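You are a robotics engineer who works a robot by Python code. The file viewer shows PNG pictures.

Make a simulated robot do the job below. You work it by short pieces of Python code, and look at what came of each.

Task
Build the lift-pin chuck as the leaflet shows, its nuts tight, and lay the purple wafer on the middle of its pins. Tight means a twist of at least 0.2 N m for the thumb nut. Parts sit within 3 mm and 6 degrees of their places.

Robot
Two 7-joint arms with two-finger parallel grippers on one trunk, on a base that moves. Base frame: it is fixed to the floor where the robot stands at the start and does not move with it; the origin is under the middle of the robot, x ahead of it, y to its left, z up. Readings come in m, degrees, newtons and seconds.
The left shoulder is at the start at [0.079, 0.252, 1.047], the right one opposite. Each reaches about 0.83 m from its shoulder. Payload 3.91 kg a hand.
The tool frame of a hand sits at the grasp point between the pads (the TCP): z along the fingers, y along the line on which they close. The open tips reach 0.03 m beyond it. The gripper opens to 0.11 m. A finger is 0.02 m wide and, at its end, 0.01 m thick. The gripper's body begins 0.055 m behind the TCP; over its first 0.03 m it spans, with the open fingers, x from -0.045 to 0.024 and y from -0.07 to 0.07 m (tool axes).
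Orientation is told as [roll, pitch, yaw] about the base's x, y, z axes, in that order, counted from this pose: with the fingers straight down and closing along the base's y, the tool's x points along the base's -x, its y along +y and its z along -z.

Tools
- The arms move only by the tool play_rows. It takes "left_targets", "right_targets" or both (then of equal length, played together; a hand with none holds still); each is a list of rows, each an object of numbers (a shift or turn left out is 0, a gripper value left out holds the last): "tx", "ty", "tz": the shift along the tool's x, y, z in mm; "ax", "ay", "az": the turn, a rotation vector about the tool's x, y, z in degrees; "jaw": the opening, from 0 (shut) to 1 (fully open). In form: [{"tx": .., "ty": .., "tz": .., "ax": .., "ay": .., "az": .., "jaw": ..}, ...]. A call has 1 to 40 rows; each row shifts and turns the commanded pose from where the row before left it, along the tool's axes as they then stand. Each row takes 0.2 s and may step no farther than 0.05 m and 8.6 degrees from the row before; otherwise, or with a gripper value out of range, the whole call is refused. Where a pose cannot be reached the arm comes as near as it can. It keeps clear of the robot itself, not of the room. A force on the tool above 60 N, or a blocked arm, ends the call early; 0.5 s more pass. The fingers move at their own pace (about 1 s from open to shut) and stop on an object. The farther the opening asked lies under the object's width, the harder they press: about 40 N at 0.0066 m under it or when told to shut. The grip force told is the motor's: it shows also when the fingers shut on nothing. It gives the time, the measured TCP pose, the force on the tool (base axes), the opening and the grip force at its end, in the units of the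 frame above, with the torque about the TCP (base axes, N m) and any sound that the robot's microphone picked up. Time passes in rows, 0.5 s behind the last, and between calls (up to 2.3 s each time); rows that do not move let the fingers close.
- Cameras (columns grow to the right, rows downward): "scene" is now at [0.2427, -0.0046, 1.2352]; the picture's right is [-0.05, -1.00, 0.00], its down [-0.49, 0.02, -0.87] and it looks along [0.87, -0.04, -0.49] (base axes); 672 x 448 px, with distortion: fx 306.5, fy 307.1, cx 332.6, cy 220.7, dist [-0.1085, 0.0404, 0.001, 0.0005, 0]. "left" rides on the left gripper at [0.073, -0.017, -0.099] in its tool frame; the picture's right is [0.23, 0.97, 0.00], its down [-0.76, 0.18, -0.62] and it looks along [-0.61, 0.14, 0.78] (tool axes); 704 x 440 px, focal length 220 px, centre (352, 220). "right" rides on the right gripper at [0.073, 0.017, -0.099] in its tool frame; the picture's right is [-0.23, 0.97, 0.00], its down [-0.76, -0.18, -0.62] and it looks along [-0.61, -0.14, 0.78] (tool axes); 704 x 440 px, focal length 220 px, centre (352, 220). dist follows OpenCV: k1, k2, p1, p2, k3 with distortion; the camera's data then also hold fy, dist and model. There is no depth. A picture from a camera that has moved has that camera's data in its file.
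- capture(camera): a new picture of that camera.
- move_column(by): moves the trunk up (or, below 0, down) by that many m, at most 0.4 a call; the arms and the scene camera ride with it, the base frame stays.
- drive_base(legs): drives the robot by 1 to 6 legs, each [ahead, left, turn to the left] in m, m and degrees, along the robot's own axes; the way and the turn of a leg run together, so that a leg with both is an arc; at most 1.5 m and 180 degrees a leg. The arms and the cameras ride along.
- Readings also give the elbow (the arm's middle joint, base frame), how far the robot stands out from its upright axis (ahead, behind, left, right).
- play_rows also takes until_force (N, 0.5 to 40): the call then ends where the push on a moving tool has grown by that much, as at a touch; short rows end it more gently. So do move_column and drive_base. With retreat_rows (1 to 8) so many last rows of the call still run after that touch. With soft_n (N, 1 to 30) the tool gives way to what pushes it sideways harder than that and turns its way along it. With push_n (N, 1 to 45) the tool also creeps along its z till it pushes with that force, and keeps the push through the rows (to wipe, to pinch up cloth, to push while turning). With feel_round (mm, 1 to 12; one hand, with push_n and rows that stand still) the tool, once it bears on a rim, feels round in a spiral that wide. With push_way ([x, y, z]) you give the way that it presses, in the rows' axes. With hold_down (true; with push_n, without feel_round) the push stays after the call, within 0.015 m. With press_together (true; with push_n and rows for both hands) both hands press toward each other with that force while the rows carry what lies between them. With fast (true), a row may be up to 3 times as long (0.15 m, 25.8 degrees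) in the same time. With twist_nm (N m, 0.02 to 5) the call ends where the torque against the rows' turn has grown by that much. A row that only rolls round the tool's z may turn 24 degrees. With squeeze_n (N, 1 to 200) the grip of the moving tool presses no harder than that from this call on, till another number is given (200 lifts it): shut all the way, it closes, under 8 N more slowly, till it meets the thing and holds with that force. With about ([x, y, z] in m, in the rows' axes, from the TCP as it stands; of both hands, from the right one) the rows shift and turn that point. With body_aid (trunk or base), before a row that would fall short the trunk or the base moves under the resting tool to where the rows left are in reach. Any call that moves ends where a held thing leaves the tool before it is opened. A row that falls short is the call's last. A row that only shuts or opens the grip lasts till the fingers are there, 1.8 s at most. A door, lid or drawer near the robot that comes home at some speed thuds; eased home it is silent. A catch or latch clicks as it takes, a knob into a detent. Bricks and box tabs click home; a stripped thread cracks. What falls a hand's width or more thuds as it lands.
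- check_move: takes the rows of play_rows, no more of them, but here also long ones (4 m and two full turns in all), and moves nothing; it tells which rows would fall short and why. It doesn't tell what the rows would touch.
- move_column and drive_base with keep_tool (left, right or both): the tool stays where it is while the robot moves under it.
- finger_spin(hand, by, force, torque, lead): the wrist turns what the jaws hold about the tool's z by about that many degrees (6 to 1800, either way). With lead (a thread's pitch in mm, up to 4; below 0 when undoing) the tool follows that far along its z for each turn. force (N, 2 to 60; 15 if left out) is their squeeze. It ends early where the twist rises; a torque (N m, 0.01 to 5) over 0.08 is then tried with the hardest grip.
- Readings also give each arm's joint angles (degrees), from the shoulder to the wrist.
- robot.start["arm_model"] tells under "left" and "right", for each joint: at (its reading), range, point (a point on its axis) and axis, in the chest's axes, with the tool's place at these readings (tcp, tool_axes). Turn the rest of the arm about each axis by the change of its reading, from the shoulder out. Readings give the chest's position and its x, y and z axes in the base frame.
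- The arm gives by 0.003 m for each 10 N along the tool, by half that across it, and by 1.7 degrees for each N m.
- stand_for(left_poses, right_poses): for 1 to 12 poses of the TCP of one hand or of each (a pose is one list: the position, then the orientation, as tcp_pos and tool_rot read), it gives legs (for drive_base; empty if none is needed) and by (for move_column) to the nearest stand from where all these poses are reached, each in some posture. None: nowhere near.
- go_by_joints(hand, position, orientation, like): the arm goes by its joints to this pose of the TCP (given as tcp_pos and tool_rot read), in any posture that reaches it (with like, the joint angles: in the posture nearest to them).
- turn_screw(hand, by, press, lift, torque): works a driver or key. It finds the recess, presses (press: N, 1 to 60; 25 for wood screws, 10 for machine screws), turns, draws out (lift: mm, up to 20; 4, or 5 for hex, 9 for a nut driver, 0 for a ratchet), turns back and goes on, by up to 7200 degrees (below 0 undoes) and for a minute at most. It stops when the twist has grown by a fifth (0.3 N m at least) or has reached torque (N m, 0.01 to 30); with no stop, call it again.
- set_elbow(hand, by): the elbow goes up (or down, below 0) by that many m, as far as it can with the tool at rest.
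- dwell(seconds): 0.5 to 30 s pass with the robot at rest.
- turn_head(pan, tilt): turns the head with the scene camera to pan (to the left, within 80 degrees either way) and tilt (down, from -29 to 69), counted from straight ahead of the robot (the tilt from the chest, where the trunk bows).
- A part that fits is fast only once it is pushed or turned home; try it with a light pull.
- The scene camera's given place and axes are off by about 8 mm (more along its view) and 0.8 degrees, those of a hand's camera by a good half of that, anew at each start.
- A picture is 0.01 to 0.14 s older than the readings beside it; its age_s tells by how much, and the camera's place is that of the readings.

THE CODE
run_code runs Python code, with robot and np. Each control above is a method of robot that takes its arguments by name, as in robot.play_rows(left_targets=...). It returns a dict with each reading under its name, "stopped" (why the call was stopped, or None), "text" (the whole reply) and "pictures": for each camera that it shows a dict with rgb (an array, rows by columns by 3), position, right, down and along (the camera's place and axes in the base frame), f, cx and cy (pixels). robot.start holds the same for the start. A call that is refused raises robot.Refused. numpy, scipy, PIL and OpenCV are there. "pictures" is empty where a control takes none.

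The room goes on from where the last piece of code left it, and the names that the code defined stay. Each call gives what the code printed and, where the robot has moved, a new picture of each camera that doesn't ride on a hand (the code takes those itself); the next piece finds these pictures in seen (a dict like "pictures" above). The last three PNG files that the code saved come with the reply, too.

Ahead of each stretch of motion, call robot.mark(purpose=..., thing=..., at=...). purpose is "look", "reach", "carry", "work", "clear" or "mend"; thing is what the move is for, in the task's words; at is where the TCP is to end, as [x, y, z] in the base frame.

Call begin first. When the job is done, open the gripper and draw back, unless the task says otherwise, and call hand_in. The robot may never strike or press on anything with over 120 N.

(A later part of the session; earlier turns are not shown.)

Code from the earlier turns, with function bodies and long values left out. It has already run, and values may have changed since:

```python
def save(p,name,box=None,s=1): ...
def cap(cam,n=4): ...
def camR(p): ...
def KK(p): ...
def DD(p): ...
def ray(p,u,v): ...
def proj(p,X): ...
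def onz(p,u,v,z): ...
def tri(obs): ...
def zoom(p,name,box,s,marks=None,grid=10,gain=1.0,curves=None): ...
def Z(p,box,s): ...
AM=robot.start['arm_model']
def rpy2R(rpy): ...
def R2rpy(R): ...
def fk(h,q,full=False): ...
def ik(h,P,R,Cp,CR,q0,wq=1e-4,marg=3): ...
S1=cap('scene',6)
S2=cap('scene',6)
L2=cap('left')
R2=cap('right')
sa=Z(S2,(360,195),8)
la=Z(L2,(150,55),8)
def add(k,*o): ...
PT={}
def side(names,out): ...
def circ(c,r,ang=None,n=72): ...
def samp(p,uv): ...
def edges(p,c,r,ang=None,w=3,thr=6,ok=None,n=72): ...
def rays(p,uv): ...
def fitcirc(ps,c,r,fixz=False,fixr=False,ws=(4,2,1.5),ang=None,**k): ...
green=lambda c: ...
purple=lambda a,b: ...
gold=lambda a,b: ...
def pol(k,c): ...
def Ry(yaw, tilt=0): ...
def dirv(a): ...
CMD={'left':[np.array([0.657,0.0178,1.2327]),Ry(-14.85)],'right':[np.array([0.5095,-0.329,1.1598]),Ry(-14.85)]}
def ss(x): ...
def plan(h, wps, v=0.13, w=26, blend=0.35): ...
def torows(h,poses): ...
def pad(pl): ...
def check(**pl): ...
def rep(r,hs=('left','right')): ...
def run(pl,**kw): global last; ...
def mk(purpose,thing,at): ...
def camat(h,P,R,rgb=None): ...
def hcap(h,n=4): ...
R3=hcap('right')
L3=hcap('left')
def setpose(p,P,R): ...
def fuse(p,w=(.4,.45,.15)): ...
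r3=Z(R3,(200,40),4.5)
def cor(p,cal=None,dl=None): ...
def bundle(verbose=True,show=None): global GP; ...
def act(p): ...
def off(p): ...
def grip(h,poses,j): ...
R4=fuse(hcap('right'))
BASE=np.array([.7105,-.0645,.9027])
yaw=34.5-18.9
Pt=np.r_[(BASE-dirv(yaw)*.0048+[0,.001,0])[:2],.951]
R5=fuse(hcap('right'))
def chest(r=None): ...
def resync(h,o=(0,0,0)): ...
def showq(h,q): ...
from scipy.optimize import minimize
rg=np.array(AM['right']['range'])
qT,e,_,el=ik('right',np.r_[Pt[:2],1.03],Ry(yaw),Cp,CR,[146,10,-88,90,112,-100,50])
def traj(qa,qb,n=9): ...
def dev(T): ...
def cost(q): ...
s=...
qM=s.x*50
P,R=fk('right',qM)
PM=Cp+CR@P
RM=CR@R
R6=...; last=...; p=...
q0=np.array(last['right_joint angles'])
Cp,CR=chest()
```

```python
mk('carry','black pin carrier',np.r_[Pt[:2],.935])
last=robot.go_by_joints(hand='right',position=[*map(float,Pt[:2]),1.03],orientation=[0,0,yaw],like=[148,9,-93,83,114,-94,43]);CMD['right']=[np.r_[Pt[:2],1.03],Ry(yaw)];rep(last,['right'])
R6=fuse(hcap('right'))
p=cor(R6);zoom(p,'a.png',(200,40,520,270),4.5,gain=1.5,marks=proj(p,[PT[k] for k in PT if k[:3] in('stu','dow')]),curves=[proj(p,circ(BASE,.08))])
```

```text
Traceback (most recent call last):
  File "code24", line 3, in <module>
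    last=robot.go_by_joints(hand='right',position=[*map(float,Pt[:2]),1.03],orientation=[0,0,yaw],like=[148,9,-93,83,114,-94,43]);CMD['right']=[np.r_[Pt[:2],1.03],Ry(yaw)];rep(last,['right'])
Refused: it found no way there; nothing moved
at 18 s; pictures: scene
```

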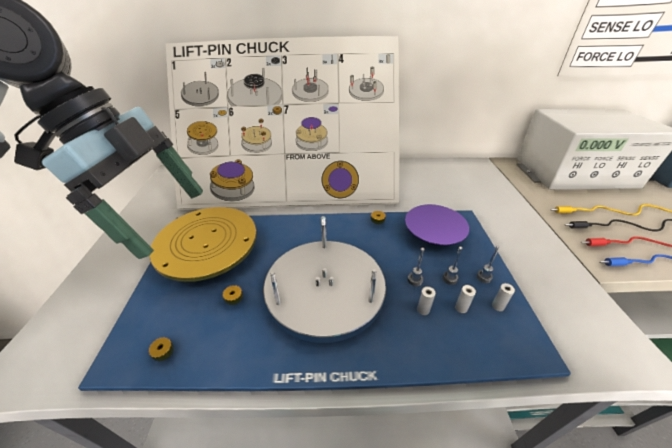

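```python
check(right=plan('right',[dict(P=np.r_[Pt[:2],1.02],R=Ry(yaw)),dict(P=Pt,T=1.1,blend=.25)]))
check(right=plan('right',[dict(P=[.45,-.3,1.01],R=rpy2R([15,0,10])),dict(P=np.r_[Pt[:2],1.02],R=Ry(yaw)),dict(P=Pt,T=1.1,blend=.25)]))
check(right=plan('right',[dict(P=[.48,-.33,1.02],R=rpy2R([22,-8,12])),dict(P=np.r_[Pt[:2],1.02],R=Ry(yaw)),dict(P=Pt,T=1.1,blend=.25)]))
def simq(h,poses,q=None,step=2):
    q=np.array(last[h+'_joint angles']) if q is None else q;Cp,CR=chest()
    for i,(P,R,_) in enumerate(poses):
        q,e,a,el=ik(h,P,R,Cp,CR,q,marg=1)
        if i%step==0 or i==len(poses)-1: print(i,P,np.round(q),round(e,4),el)
simq('right',plan('right',[dict(P=[.48,-.33,1.02],R=rpy2R([22,-8,12])),dict(P=np.r_[Pt[:2],1.02],R=Ry(yaw)),dict(P=Pt,T=1.1,blend=.25)]))
```

```text
20 rows: right hand would fall short: row 10, 11, 12, 13, 14, 15 (row 10: joint 2 at its end (1 is at the shoulder); short by 0.005 m and 0.0 degrees; another posture of the arm reaches the last pose; with body_aid the robot looks for a place from which the rows are in reach)
20 rows: right hand would fall short: row 11, 12, 13, 14, 15, 16 (row 11: joint 2 at its end (1 is at the shoulder); short by 0.03 m and 1.0 degrees; another posture of the arm reaches the last pose; with body_aid the robot looks for a place from which the rows are in reach)
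21 rows: right hand would fall short: row 12, 13, 14, 15, 16, 18 (row 12: joint 2 at its end (1 is at the shoulder); short by 0.026 m and 2.0 degrees; another posture of the arm reaches the last pose; with body_aid the robot looks for a place from which the rows are in reach)
0 [ 0.4357 -0.3598  1.0281] [ 61. 103.   5. 136. 124. -92.  21.] 0.0 [ 0.1447 -0.5208  1.1295]
2 [ 0.4716 -0.3355  1.0216] [ 39. 110.  15. 129. 135. -80.  13.] 0.0 [ 0.1734 -0.5146  1.1698]
4 [ 0.497  -0.3101  1.02  ] [ 28. 118.  22. 128. 140. -73.  10.] 0.0 [ 0.2049 -0.5005  1.2096]
6 [ 0.5318 -0.2692  1.02  ] [ 18. 131.  30. 126. 143. -65.  13.] 0.0 [ 0.2561 -0.4671  1.26  ]
8 [ 0.577  -0.2161  1.02  ] [ 10. 145.  37. 120. 147. -60.  16.] 0.0 [ 0.3215 -0.4135  1.2985]
10 [ 0.6249 -0.1599  1.02  ] [-21. 146.  76. 110. 123. -79.  41.] 0.0 [ 0.4305 -0.4296  1.2098]
12 [ 0.6675 -0.1099  1.02  ] [-35. 146.  90. 110. 111. -75.  47.] 0.0158 [ 0.4586 -0.4363  1.1564]
14 [ 0.697  -0.0753  1.02  ] [-37. 146.  90. 110. 107. -65.  47.] 0.0294 [ 0.4625 -0.4373  1.146 ]
16 [ 0.7059 -0.0648  1.0046] [-40. 146.  90. 111. 103. -61.  48.] 0.0338 [ 0.4669 -0.4385  1.1324]
18 [ 0.7059 -0.0648  0.9702] [-44. 146.  90. 112.  99. -61.  49.] 0.0333 [ 0.4728 -0.4401  1.1093]
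20 [ 0.7059 -0.0648  0.951 ] [-47. 146.  90. 113.  96. -60.  49.] 0.0332 [ 0.4753 -0.4407  1.0959]
at 18 s; pictures: scene
```

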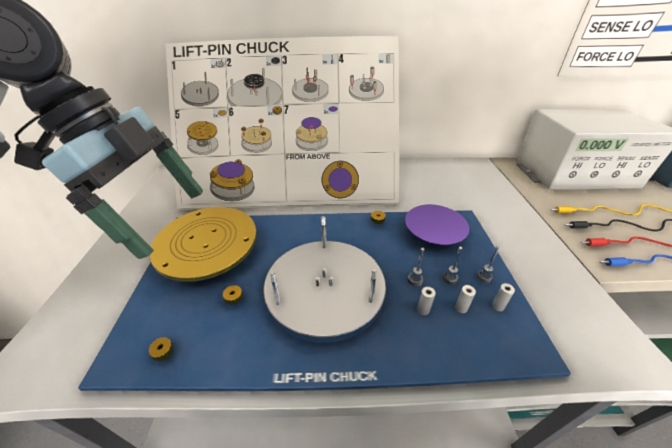

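```python
for qI in([118,58,-48,120,120,-95,35],[135,50,-70,118,122,-95,42],[140,55,-75,122,125,-93,40],[145,40,-85,118,124,-93,50]):
    qI=np.array(qI,float);showq('right',qI);print(traj(q0,qI).T)
```

```text
[118.  58. -48. 120. 120. -95.  35.] tcp [ 0.5612 -0.2503  1.0623] rpy [ 26. -17.  17.] el [ 0.3583 -0.5226  1.0486]
[[ 0.4274  0.4414  0.4575  0.4752  0.4938  0.5125  0.5304  0.5468  0.5612]
 [-0.3649 -0.3629 -0.3574 -0.3482 -0.3352 -0.3186 -0.2985 -0.2755 -0.2503]
 [ 1.0295  1.0288  1.0291  1.0307  1.0342  1.0393  1.0461  1.0539  1.0623]
 [10.3734 15.3245 20.1626 24.391  27.773  30.1554 31.4331 31.5431 30.4644]]
[135.  50. -70. 118. 122. -95.  42.] tcp [ 0.5667 -0.2095  1.0472] rpy [18. -6. 18.] el [ 0.398  -0.4984  1.1045]
[[ 0.4274  0.4427  0.4614  0.4821  0.5032  0.523   0.5405  0.5549  0.5667]
 [-0.3649 -0.361  -0.3514 -0.3361 -0.3156 -0.2909 -0.2637 -0.2358 -0.2095]
 [ 1.0295  1.0255  1.0232  1.0233  1.026   1.0308  1.0367  1.0424  1.0472]
 [10.3734 15.9384 21.2578 25.397  27.9323 28.626  27.3751 24.1984 19.2189]]
[140.  55. -75. 122. 125. -93.  40.] tcp [ 0.5437 -0.2223  1.0447] rpy [18. -5. 19.] el [ 0.3687 -0.5104  1.1158]
[[ 0.4274  0.44    0.4559  0.4736  0.4914  0.5079  0.5222  0.534   0.5437]
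 [-0.3649 -0.3596 -0.349  -0.3333 -0.3135 -0.2906 -0.2665 -0.2429 -0.2223]
 [ 1.0295  1.0251  1.0226  1.0227  1.0253  1.0298  1.0352  1.0403  1.0447]
 [10.3734 15.6276 20.7129 24.6725 27.0721 27.6804 26.414  23.3202 18.5578]]
[145.  40. -85. 118. 124. -93.  50.] tcp [ 0.5603 -0.1667  1.0219] rpy [11.  4. 17.] el [ 0.434  -0.4605  1.1505]
[[ 0.4274  0.4447  0.4662  0.4891  0.5105  0.5284  0.542   0.552   0.5603]
 [-0.3649 -0.3567 -0.3402 -0.3161 -0.2859 -0.2522 -0.2186 -0.1887 -0.1667]
 [ 1.0295  1.0216  1.0167  1.0155  1.0174  1.0208  1.0234  1.0238  1.0219]
 [10.3734 16.8354 22.8893 27.1032 28.9007 28.0412 24.5593 18.7654 11.442 ]]
at 18 s; pictures: none, as the robot has not moved
```

```python
for qI in([135,50,-70,118,122,-95,42],[118,58,-48,120,120,-95,35],[110,70,-40,128,122,-95,30]):
    P,R=fk('right',qI);PM=Cp+CR@P;RM=CR@R
    try:
        last=robot.go_by_joints(hand='right',position=PM.tolist(),orientation=R2rpy(RM).tolist(),like=qI);CMD['right']=[PM,RM];rep(last,['right']);break
    except robot.Refused as e: print(qI,e)
pR=plan('right',[dict(P=np.r_[Pt[:2],1.015],R=Ry(yaw)),dict(P=Pt,T=1.1,blend=.25)])
check(right=pR)
```

```text
[135, 50, -70, 118, 122, -95, 42] it found no way there; nothing moved
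[118, 58, -48, 120, 120, -95, 35] it found no way there; nothing moved
[110, 70, -40, 128, 122, -95, 30] it found no way there; nothing moved
20 rows: right hand would fall short: row 10, 11, 12, 13, 14, 15, 16 (row 10: joint 2 at its end (1 is at the shoulder); short by 0.005 m and 0.0 degrees; another posture of the arm reaches the last pose; with body_aid the robot looks for a place from which the rows are in reach)
at 18 s; pictures: scene
```

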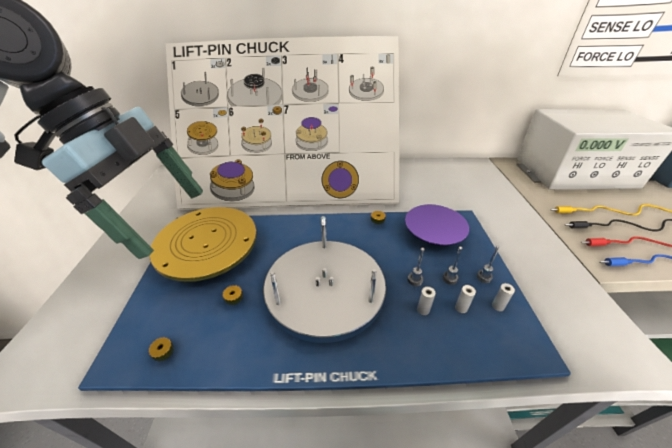

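```python
for via,rp in(([.46,-.35,.99],[20,-15,12]),([.48,-.30,1.0],[35,-20,12]),([.46,-.33,.98],[30,-10,12]),([.43,-.365,.97],[5,-10,12]),([.50,-.30,1.0],[30,-30,12]),([.46,-.28,1.0],[45,-10,12])):
    pR=plan('right',[dict(P=via,R=rpy2R(rp)),dict(P=np.r_[Pt[:2],1.03],R=Ry(yaw),blend=.25),dict(P=Pt,T=1.1,blend=.25)])
    print(via,rp);check(right=pR)
q=q0.copy()
for k in range(8):
    q=ik('right',CMD['right'][0],CMD['right'][1],Cp,CR,q+[3,-5,0,0,0,-4,0],marg=0)[0];showq('right',q)
```

```text
[0.46, -0.35, 0.99] [20, -15, 12]
22 rows: every row is in reach
[0.48, -0.3, 1.0] [35, -20, 12]
22 rows: every row is in reach
[0.46, -0.33, 0.98] [30, -10, 12]
23 rows: every row is in reach
[0.43, -0.365, 0.97] [5, -10, 12]
23 rows: every row is in reach
[0.5, -0.3, 1.0] [30, -30, 12]
22 rows: every row is in reach
[0.46, -0.28, 1.0] [45, -10, 12]
23 rows: right hand would fall short: row 15, 16, 17, 18, 19, 21, 23 (row 15: joint 2 at its end (1 is at the shoulder); short by 0.031 m and 4.0 degrees; another posture of the arm reaches the last pose; with body_aid the robot looks for a place from which the rows are in reach)
[ 67.  99.   3. 138. 121. -98.  23.] tcp [ 0.4278 -0.3651  1.0296] rpy [  2. -10.  12.] el [ 0.1488 -0.5271  1.107 ]
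[ 66.  97.   4. 138. 121. -99.  25.] tcp [ 0.4278 -0.3651  1.0296] rpy [  2. -10.  12.] el [ 0.1547 -0.5303  1.0985]
[  66.   96.    6.  138.  121. -100.   25.] tcp [ 0.4278 -0.3651  1.0296] rpy [  2. -10.  12.] el [ 0.1583 -0.532   1.0934]
[  65.   95.    7.  138.  121. -101.   26.] tcp [ 0.4278 -0.3651  1.0296] rpy [  2. -10.  12.] el [ 0.1605 -0.5329  1.0904]
[  64.   95.    8.  138.  121. -101.   26.] tcp [ 0.4278 -0.3651  1.0296] rpy [  2. -10.  12.] el [ 0.1619 -0.5335  1.0886]
[  64.   94.    8.  138.  120. -102.   26.] tcp [ 0.4278 -0.3651  1.0296] rpy [  2. -10.  12.] el [ 0.1628 -0.5338  1.0874]
[  63.   94.    9.  138.  120. -102.   26.] tcp [ 0.4278 -0.3651  1.0296] rpy [  2. -10.  12.] el [ 0.1634 -0.5341  1.0866]
[  63.   94.    9.  138.  120. -102.   26.] tcp [ 0.4278 -0.3651  1.0296] rpy [  2. -10.  12.] el [ 0.1638 -0.5343  1.086 ]
at 18 s; pictures: scene
```

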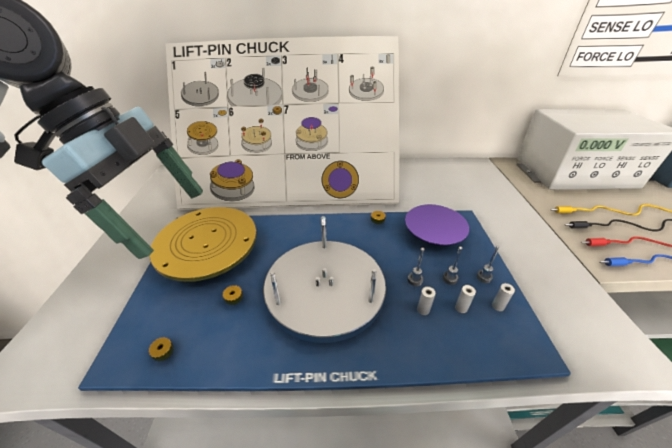

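```python
def go(pl,**kw):
    r=check(**pl)
    if 'every row is in reach' not in r['text']: raise RuntimeError('not in reach')
    return run(pl,**kw)
pR=plan('right',[dict(P=[.465,-.335,.992],R=rpy2R([24,-17,12])),dict(P=np.r_[Pt[:2],1.025],R=Ry(yaw),blend=.25),dict(P=Pt,T=1.1,blend=.2)])
mk('carry','black pin carrier',np.r_[Pt[:2],.935])
go(dict(right=pR))
R6=fuse(hcap('right'));L6=fuse(hcap('left'))
p=cor(R6);zoom(p,'a.png',(180,60,540,290),4,gain=1.5,marks=proj(p,[PT[k] for k in PT if k[:3] in('stu','dow')]),curves=[proj(p,circ(BASE,.08))])
p=cor(L6);zoom(p,'b.png',(260,160,400,260),8,gain=1.3)
```

```text
22 rows: every row is in reach
right pos [0.7051, -0.0663, 0.9503] rot [0.2, -0.2, 15.5] d [-0.8 -1.5 -0.7] F [0.2, 0.8, 0.2] M [-0.01, 0.05, 0.02] w 0.0593 g 23.3 q [133.5, 11.0, -86.9, 89.3, 100.2, -95.0, 48.7] el [0.5437, -0.3298, 1.1067]
  t 22.2 stopped None chest [0.2865, 0.037, 1.0575] ["right joints allow a turn about the tool's z of: [140.0, -220.0]"]
right cam-cmd [-0.1 -1.4  0.4] [ 0.22 -0.02 -0.26] meas-cmd [-0.8 -1.5 -0.7] [ 0.25 -0.14 -0.1 ]
left cam-cmd [-1.7 -0.2 -0.2] [-0.15 -0.23  0.12] meas-cmd [-0.4  0.9 -1.1] [ 0.  0. -0.]
at 22 s; pictures: scene, a.png, b.png
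```

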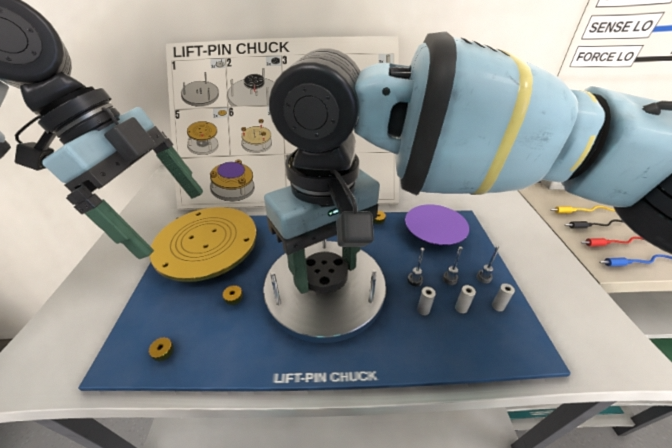

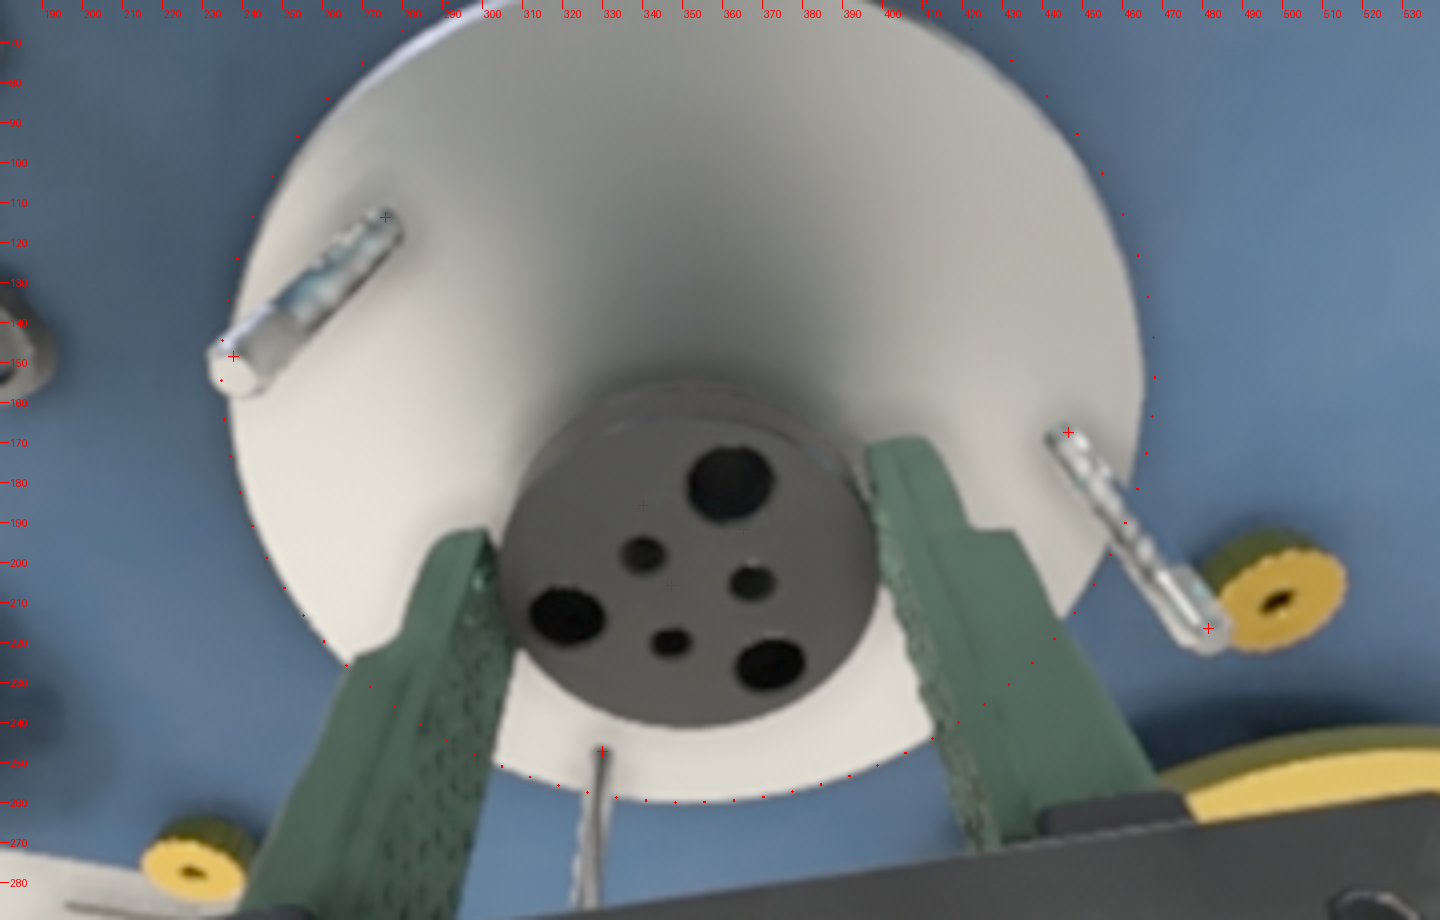

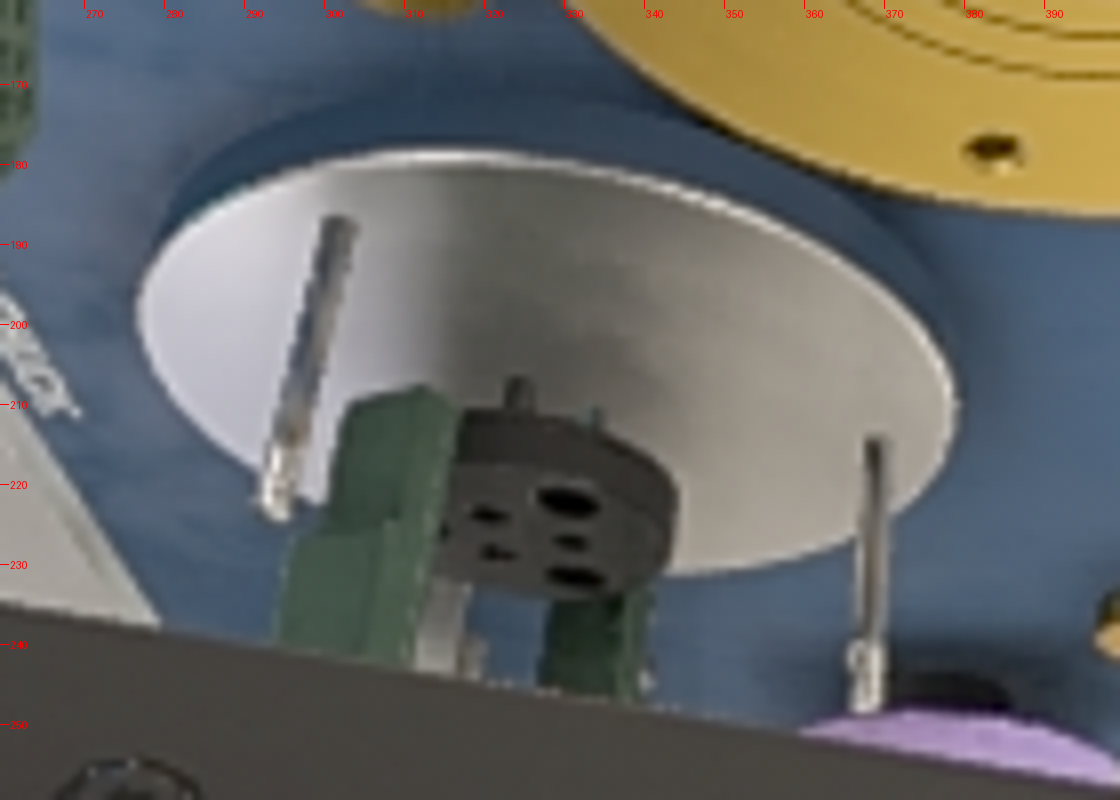

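```python
r6=Z(R6,(180,60),4);r5=Z(R5,(200,80),4.5);r4=Z(R4,(220,100),5)
R5['cmd']=R5['meas'];fuse(R5,(0,.75,.25))
add('studRt',r6(233,372));add('studLt',r6(1208,636));add('studRb',r6(382,229));add('studLb',r6(1065,437));add('nutB',r6(1277,601));add('nutC',r6(194,872))
add('pin2',r5(859,238));add('pin1',r5(1101,396));add('pin3',r5(559,45));add('sp1',r5(1269,84));add('nutC',r5(792,749));add('matBR',r5(153,521),r4(61,741));add('pin3',r4(1196,305))
bundle(show=['stu','dow','pin','sp','nut','mat'])
ok_b=lambda a,b:not green(a) and not green(b) and b[2]>b[0]*1.2
V=[cor(p) for p in(S1,S2,L2,R2,L3,R5,R6)]
print('base all',fitcirc(V,BASE,.079,ws=(3,2),ok=ok_b))
p=cor(R6)
for z in(.902,.904): print('base R6',fitcirc([p],np.r_[BASE[:2],z],.079,fixz=True,ws=(3,2),ok=ok_b))
Pa,Ra=act(R6);print(Pa,R2rpy(Ra))
def carholes(p,c,a0):
    o=[]
    for k in range(6):
        R_,r_=((.01,.003),(.02,.006))[k%2];o.append(fitcirc([p],c+dirv(a0+60*k)*R_,r_,fixz=True,ws=(2.5,1.5),thr=2)[0])
    o=np.array(o);c=o[:,:3].mean(0);d=o[:,:2]-c[:2]
    return c,np.hypot(*d.T),(np.degrees(np.arctan2(d[:,1],d[:,0]))-60*np.arange(6)+180)%360-180,o[:,3]
for dz in(.0195,.0205,.0215): print(carholes(p,Pa+dirv(yaw)*.005-[0,0,dz],-15))
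```

```text
left [ 0.1 -0.1  0.3 -0.6  0.3  0.3 -0.1  0.5] [-0.3  0.1  0.1 -0.  -0.1 -0.1 -1.3 -0.5]
right [-0.3 -0.5  0.4  0.4  0.1  0.2 -0.3 -0.3] [-0.4 -0.2 -0.4  0.3 -0.1  0.1  0.1  0.1]
[('left', [0.0, -0.0, 0.2]), ('right', [0.3, 0.5, -0.2]), ('scene', [-0.2, -0.0, 0.1]), ('right', [0.2, 0.6, -0.2]), ('left', [-0.0, -0.4, 0.4]), ('scene', [0.1, 0.1, -0.3]), ('right', [-0.7, -0.3, -0.2]), ('right', [0.1, -0.7, -0.1]), ('right', [0.0, -0.1, 0.3]), ('left', [0.2, 0.1, 0.0]), ('right', [-0.6, 0.2, -0.1])]
scene [-4.3668  4.9646  0.7856] [-1.0156 -0.3263  0.5834] sd [1.3311 1.5621 1.0732]
left [-1.677   3.4761  3.7821] [-0.1637  0.8594 -0.0647] sd [0.2542 0.5615 0.6891]
right [-0.0388 -3.7534  4.6648] [-0.2502 -0.1171  0.1213] sd [0.2207 0.5714 0.6797]
GP [ 0.0097  0.0296  0.0222 -0.0622  0.0462  0.0254] cost 68.02416617560709 459
matFR [ 0.5179 -0.2911  0.8841] sd [0.6 0.6 1. ] res [0.7, 0.8, 0.1, 0.2]
matFL [0.6557 0.2279 0.8842] sd [0.9 1.  1. ] res [0.3, 0.2, 0.4, 0.5]
sp3 [ 0.6167 -0.2721  0.9214] sd [0.5 0.5 0.9] res [0.1, 0.1, 0.0, 0.2, 0.2, 0.3]
sp2 [ 0.6296 -0.224   0.9214] sd [0.5 0.5 0.9] res [0.2, 0.2, 0.1, 0.1, 0.1, 0.1]
sp1 [ 0.6424 -0.1757  0.9214] sd [0.4 0.4 0.9] res [0.3, 0.0, 0.0, 0.2, 0.2, 0.1]
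pin3 [ 0.6632 -0.2838  0.9466] sd [0.3 0.4 0.9] res [0.5, 0.5, 0.5, 1.1, 0.5, 0.5, 0.2, 0.1, 0.0]
pin2 [ 0.6759 -0.236   0.9469] sd [0.4 0.4 0.9] res [0.1, 0.1, 0.2, 0.5, 0.8, 0.1, 0.2]
pin1 [ 0.6888 -0.1879  0.9468] sd [0.4 0.4 0.9] res [0.5, 0.2, 0.4, 0.1, 0.1]
nutA [0.6727 0.1391 0.8999] sd [0.6 0.5 0.9] res [0.2, 0.3, 0.2, 0.1, 0.0, 0.2]
nutB [0.7285 0.0548 0.8999] sd [0.5 0.5 0.9] res [0.1, 0.3, 0.2, 0.2, 1.2, 0.2, 0.4]
studLb [ 0.6935 -0.0005  0.9029] sd [0.5 0.4 0.9] res [0.1, 0.2, 0.4, 0.4, 0.4, 0.1, 0.1]
studLt [ 0.6938 -0.0011  0.957 ] sd [0.5 0.5 0.9] res [1.2, 1.0, 0.4, 0.3, 0.7, 0.4, 0.3]
studFb [ 0.7744 -0.0813  0.903 ] sd [0.7 0.5 0.9] res [0.2, 0.1, 0.4, 0.4, 1.1, 0.3]
nutC [ 0.8255 -0.1894  0.8998] sd [0.7 0.5 0.9] res [0.2, 0.6, 0.3, 0.2, 0.2]
matBR [ 0.8055 -0.3678  0.8842] sd [0.9 0.6 1. ] res [0.2, 0.3, 0.3, 0.3, 0.1]
matBL [0.9443 0.1517 0.8842] sd [1.6 1.  1. ] res [0.3, 0.2]
studFt [ 0.7747 -0.0821  0.957 ] sd [0.6 0.5 0.9] res [0.3, 0.3, 0.2, 0.3]
studRb [ 0.6646 -0.1109  0.903 ] sd [0.4 0.4 0.9] res [0.4, 0.2, 0.6, 0.5, 0.3]
studRt [ 0.6647 -0.1112  0.9569] sd [0.4 0.5 0.9] res [0.5, 0.4, 0.1]
dowF [ 0.7208 -0.0672  0.9133] sd [0.6 0.5 1. ] res [0.7, 0.2, 0.8, 0.4]
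dowL [ 0.7087 -0.0553  0.9134] sd [0.6 0.5 0.9] res [0.5, 0.6, 0.4, 0.1]
dowR [ 0.7046 -0.0723  0.9136] sd [0.6 0.6 1. ] res [0.3, 0.0, 0.4]
base all (array([ 0.7115, -0.0651,  0.9016,  0.0798]), [71, 71, 71, 69, 64, 60, 54], 0.38)
base R6 (array([ 0.7115, -0.0645,  0.902 ,  0.0792]), [54], 0.17)
base R6 (array([ 0.7103, -0.0646,  0.904 ,  0.0781]), [55], 0.17)
[ 0.7049 -0.0654  0.9506] [ 0.1626 -0.1089 15.4904]
(array([ 0.7088, -0.0643,  0.9311]), array([0.01  , 0.0197, 0.0099, 0.0199, 0.01  , 0.0196]), array([-14.2094, -14.913 , -15.7728, -14.5321, -14.1673, -14.909 ]), array([0.0033, 0.0059, 0.0035, 0.0062, 0.0035, 0.006 ]))
(array([ 0.7095, -0.0643,  0.9301]), array([0.0101, 0.0199, 0.01  , 0.0201, 0.0101, 0.0198]), array([-14.2307, -14.8968, -15.7627, -14.526 , -14.2209, -14.9275]), array([0.0033, 0.0059, 0.0036, 0.0062, 0.0035, 0.0061]))
(array([ 0.7102, -0.0643,  0.9291]), array([0.0102, 0.0201, 0.0101, 0.0203, 0.0102, 0.02  ]), array([-14.2216, -14.9111, -15.7815, -14.5035, -14.1858, -14.9122]), array([0.0033, 0.006 , 0.0036, 0.0063, 0.0035, 0.0061]))
at 22 s; pictures: none, as the robot has not moved
```

```python
def down(h,dxy,dz,R=None,f=5,T=None,first=.001,**kw):
    P=CMD[h][0];z0=last[h+'_tcp_pos'][2];R=CMD[h][1] if R is None else R
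    wp=[dict(P=P+[dxy[0],dxy[1],-first],R=R,T=.4),dict(P=P+[dxy[0],dxy[1],-dz],T=T or max(1.,dz/.013),blend=.3)]
    r=go({h:plan(h,wp)},until_force=f,**kw)
    if r['stopped']: CMD[h][0][2]=P[2]+r[h+'_tcp_pos'][2]-z0
    print('went down',round((z0-r[h+'_tcp_pos'][2])*1e3,1));return r
mk('carry','black pin carrier',[.7065,-.0655,.935])
down('right',(.0014,-.0002),.019,R=Ry(yaw-.3),f=6)
R7=fuse(hcap('right'));L7=fuse(hcap('left'))
p=cor(R7);zoom(p,'a.png',(180,60,540,290),4,gain=1.5)
p=cor(L7);zoom(p,'b.png',(260,160,400,260),8,gain=1.3)
```

```text
9 rows: every row is in reach
right pos [0.7067, -0.0654, 0.9341] rot [0.0, -0.2, 15.6] d [-0.6 -0.4  2.1] F [0.0, 1.0, 5.6] M [-0.14, -0.06, -0.01] w 0.0593 g 22.8 q [132.0, 11.0, -87.8, 89.6, 98.5, -93.8, 48.7] el [0.5483, -0.3299, 1.0989]
  t 24.2 stopped None chest [0.2862, 0.0371, 1.0576] ["right joints allow a turn about the tool's z of: [150.0, -220.0]"]
went down 16.2
right cam-cmd [ 0.  -0.   2.4] [ 0.06 -0.12  0.07] meas-cmd [-0.6 -0.4  2.1] [ 0.05 -0.19  0.3 ]
left cam-cmd [-2.   0.  -0.1] [-0.15 -0.25  0.12] meas-cmd [-0.7  1.1 -1. ] [ 0.  0. -0.]
at 24 s; pictures: scene, a.png, b.png
```

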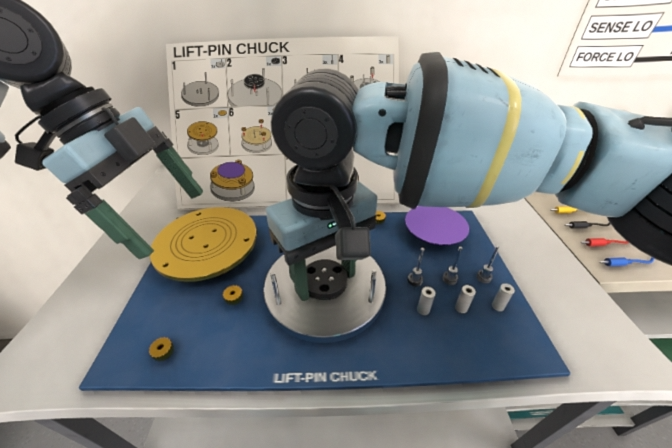

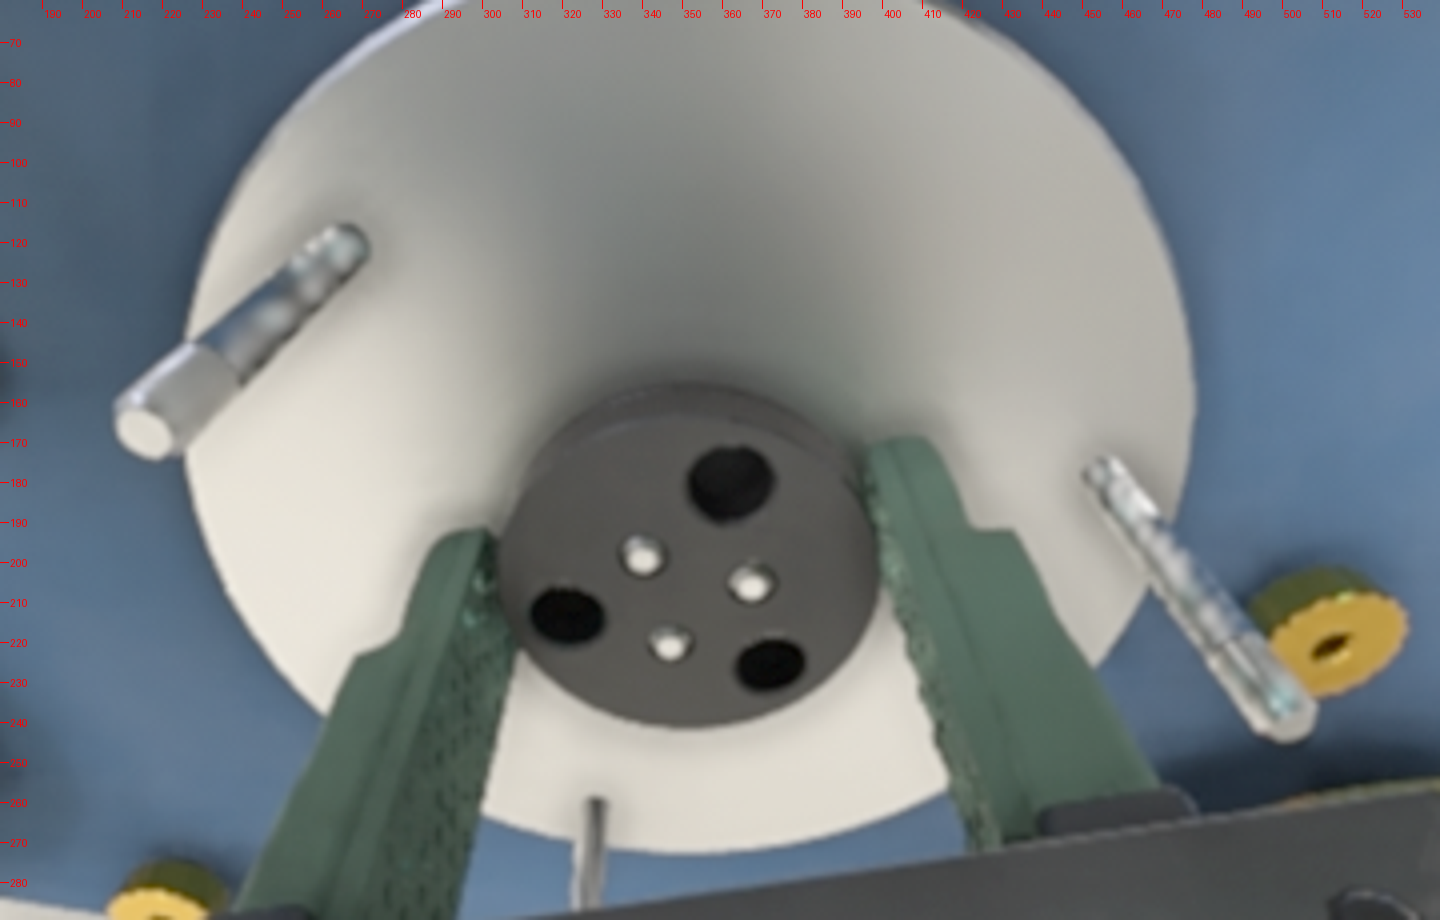

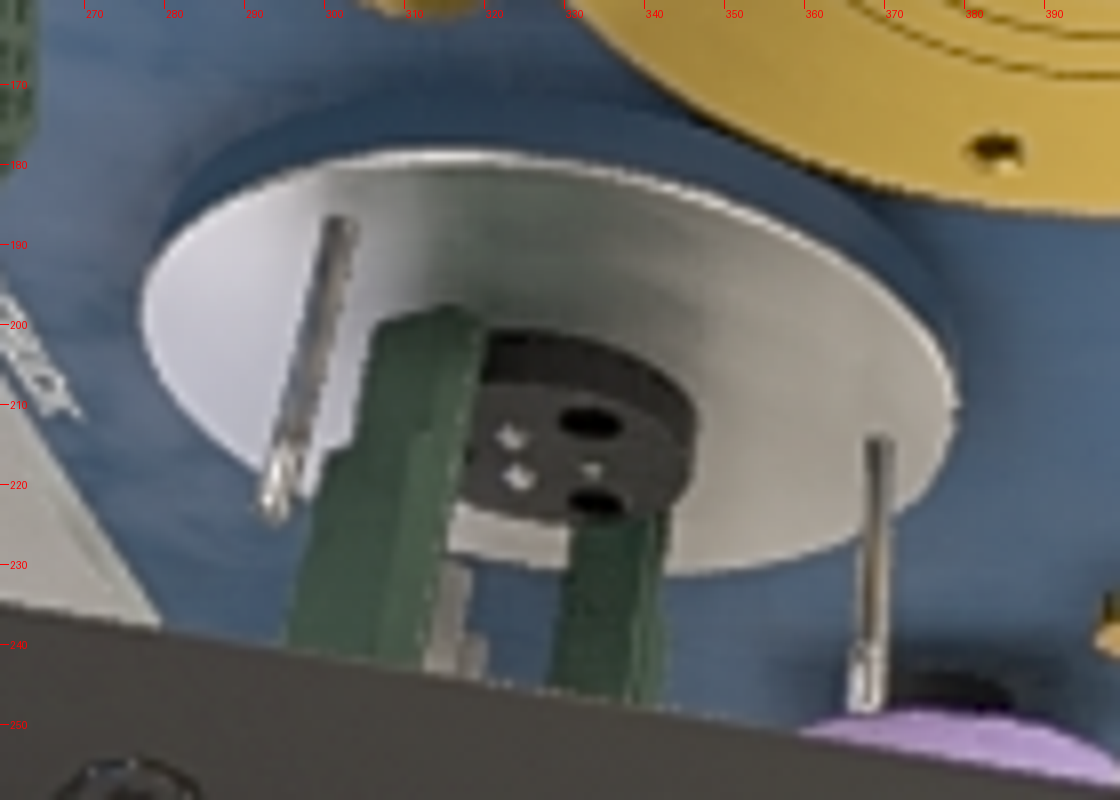

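```python
print(tri([(cor(R3),*r3(931,267)[1:]),(cor(R4),*r4(1026,114)[1:]),(cor(S2),*sa(1025,586)[1:]),(cor(L2),*la(222,402)[1:])]))
print(tri([(cor(R3),*r3(1167,480)[1:]),(cor(R5),*r5(823,164)[1:]),(cor(S2),*sa(746,598)[1:]),(cor(L2),*la(467,463)[1:])]))
V=[cor(p) for p in(R3,R4)]
f3=fitcirc(V,np.r_[PT['pin3'][:2],.905],.0055,ws=(3,2));print(f3)
print(fitcirc(V,PT['pin3'],.002,fixz=True,ws=(3,2)))
print(fitcirc([cor(R5)],PT['sp1'],.008,fixz=True,ws=(3,2)),fitcirc([cor(R5)],PT['sp1'],.0035,fixz=True,ws=(2,2)))
print(fitcirc([cor(R6),cor(L3),cor(L2),cor(S2)],PT['nutB'],.012,ws=(3,2),ok=gold))
p=cor(R4);x,y=PT['pin3'][:2]
zoom(p,'a.png',(380,60,560,220),7,gain=1.2,curves=[proj(p,circ([x,y,z],r,n=36)) for z,r in((.885,.009),(.889,.009),(f3[0][2],f3[0][3]),(.947,.002))])
save(R7,'b.png',None,2)
```

```text
(array([ 0.6629, -0.284 ,  0.9069]), [array([-0. ,  0.2]), array([ 0. , -0.3]), array([-0.1, -0. ]), array([-0.1, -0.1])])
(array([ 0.6759, -0.2364,  0.9065]), [array([-0.9, -0.1]), array([0.7, 0.6]), array([ 0.1, -0.1]), array([-0.2, -0.3])])
(array([ 0.6631, -0.2838,  0.9068,  0.0062]), [63, 64], 0.07)
(array([ 0.6631, -0.2838,  0.9466,  0.0021]), [65, 71], 0.09)
(array([ 0.6426, -0.1751,  0.9214,  0.0081]), [70], 0.08) (array([ 0.6427, -0.1755,  0.9214,  0.0032]), [72], 0.07)
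(array([0.7286, 0.0547, 0.9003, 0.0123]), [61, 72, 72, 72], 0.19)
at 24 s; pictures: a.png, b.png
```

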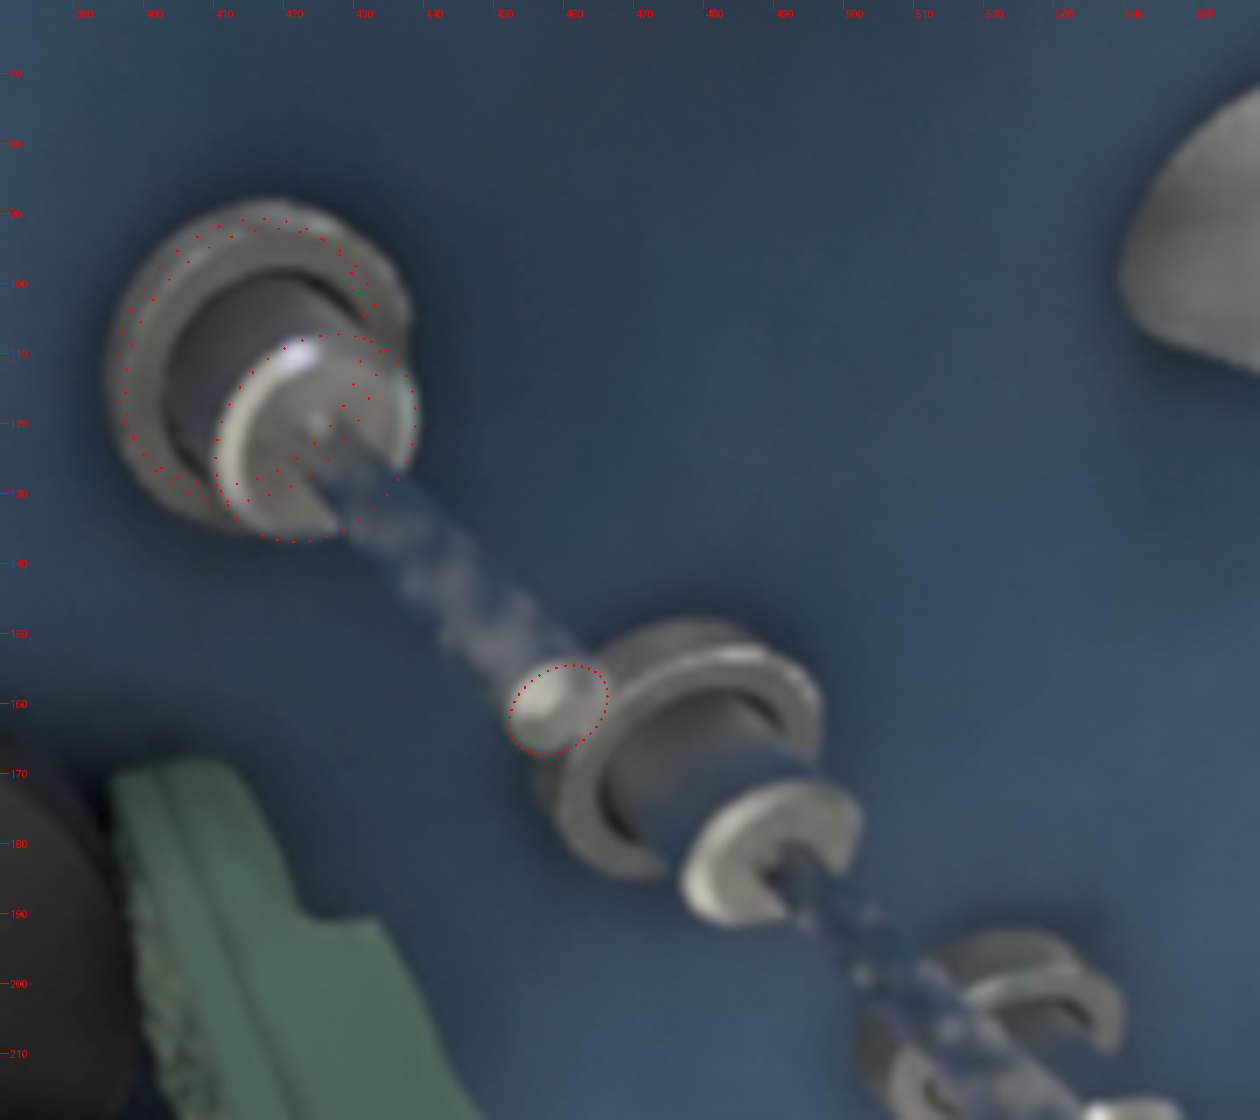

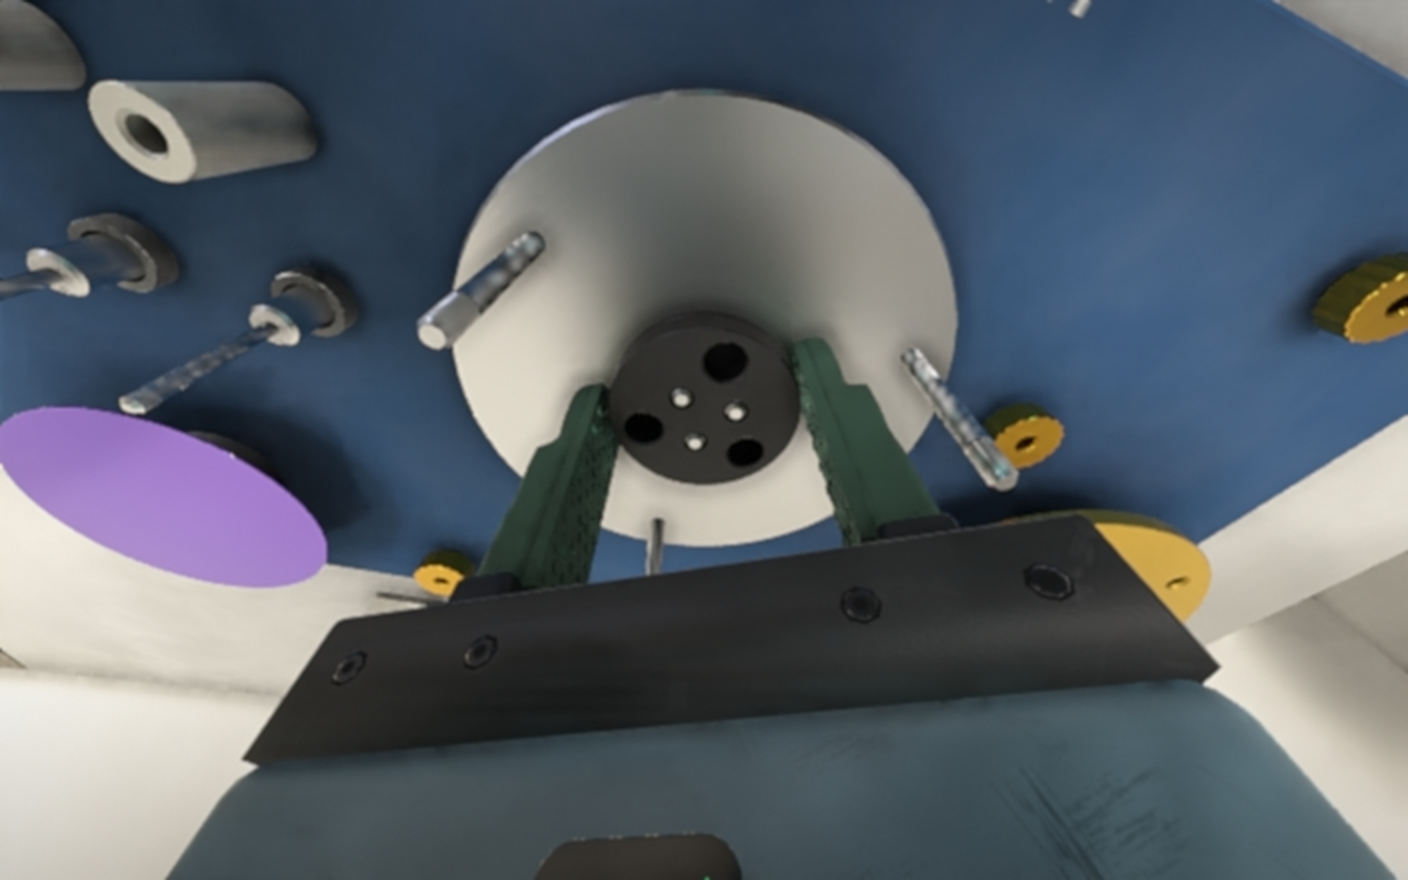

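```python
OFF={'right':np.array([-.0008,-.0006,-.0004]),'left':np.array([-.0003,.0005,-.0006])}
def xy(P,z): return np.array([P[0],P[1],z],float)
h='right';P=CMD[h][0]
mk('clear','black pin carrier',xy(P,1.005))
run({h:[(P+[0,0,.002],CMD[h][1],.072)]})
G=xy(PT['pin1'],.942)-OFF[h]
mk('reach','lift pin',G)
go({h:plan(h,[dict(P=xy(P,1.008),T=.9),dict(P=xy(G,1.0),R=Ry(15),jaw=.024,T=1.3,blend=.3),dict(P=G,T=1.1,blend=.25)])})
def seepin(p,c,z=.9068):
    return fitcirc([p],xy(c,z),.0061,fixz=True,fixr=True,ws=(3,2,1.5),ok=lambda a,b:not green(a) and not green(b))
def view(p,name='a.png',box=(280,130,430,250),s=8,**k): zoom(p,name,box,s,**k)
R8=fuse(hcap(h));p=cor(R8);x=seepin(p,PT['pin1']);print(x,'rel',(x[0][:3]-act(R8)[0])*1e3)
view(p,gain=1.3,curves=[proj(p,circ(x[0][:3],x[0][3],n=36))])
```

```text
right pos [0.7066, -0.0657, 0.9339] rot [0.0, -0.1, 15.6] d [-0.7 -0.7 -0.1] F [0.3, 0.9, -1.0] M [-0.01, -0.03, 0.02] w 0.0722 g 0.0 q [132.0, 11.0, -87.7, 89.7, 98.5, -93.9, 48.8] el [0.5483, -0.3299, 1.0989]
  t 24.9 stopped None chest [0.2865, 0.037, 1.0575] ["right joints allow a turn about the tool's z of: [150.0, -220.0]"]
14 rows: every row is in reach
right pos [0.69, -0.1877, 0.9421] rot [0.0, -0.1, 15.1] d [ 0.4 -0.4 -0.3] F [0.6, 0.1, 0.0] M [0.01, -0.01, 0.01] w 0.0245 g 0.0 q [132.1, 29.8, -87.1, 99.4, 98.9, -95.8, 40.3] el [0.4921, -0.4198, 1.0985]
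  t 28.1 stopped None chest [0.2868, 0.0376, 1.0581] ["right joints allow a turn about the tool's z of: [130.0, -210.0]"]
right cam-cmd [ 1.7 -0.9  0.1] [ 0.05 -0.08 -0.1 ] meas-cmd [ 0.4 -0.4 -0.3] [ 0.03 -0.1   0.1 ]
(array([ 0.6891, -0.1873,  0.9068,  0.0061]), [55], 0.1) rel [ -0.934    0.3678 -35.482 ]
at 28 s; pictures: scene, a.png
```

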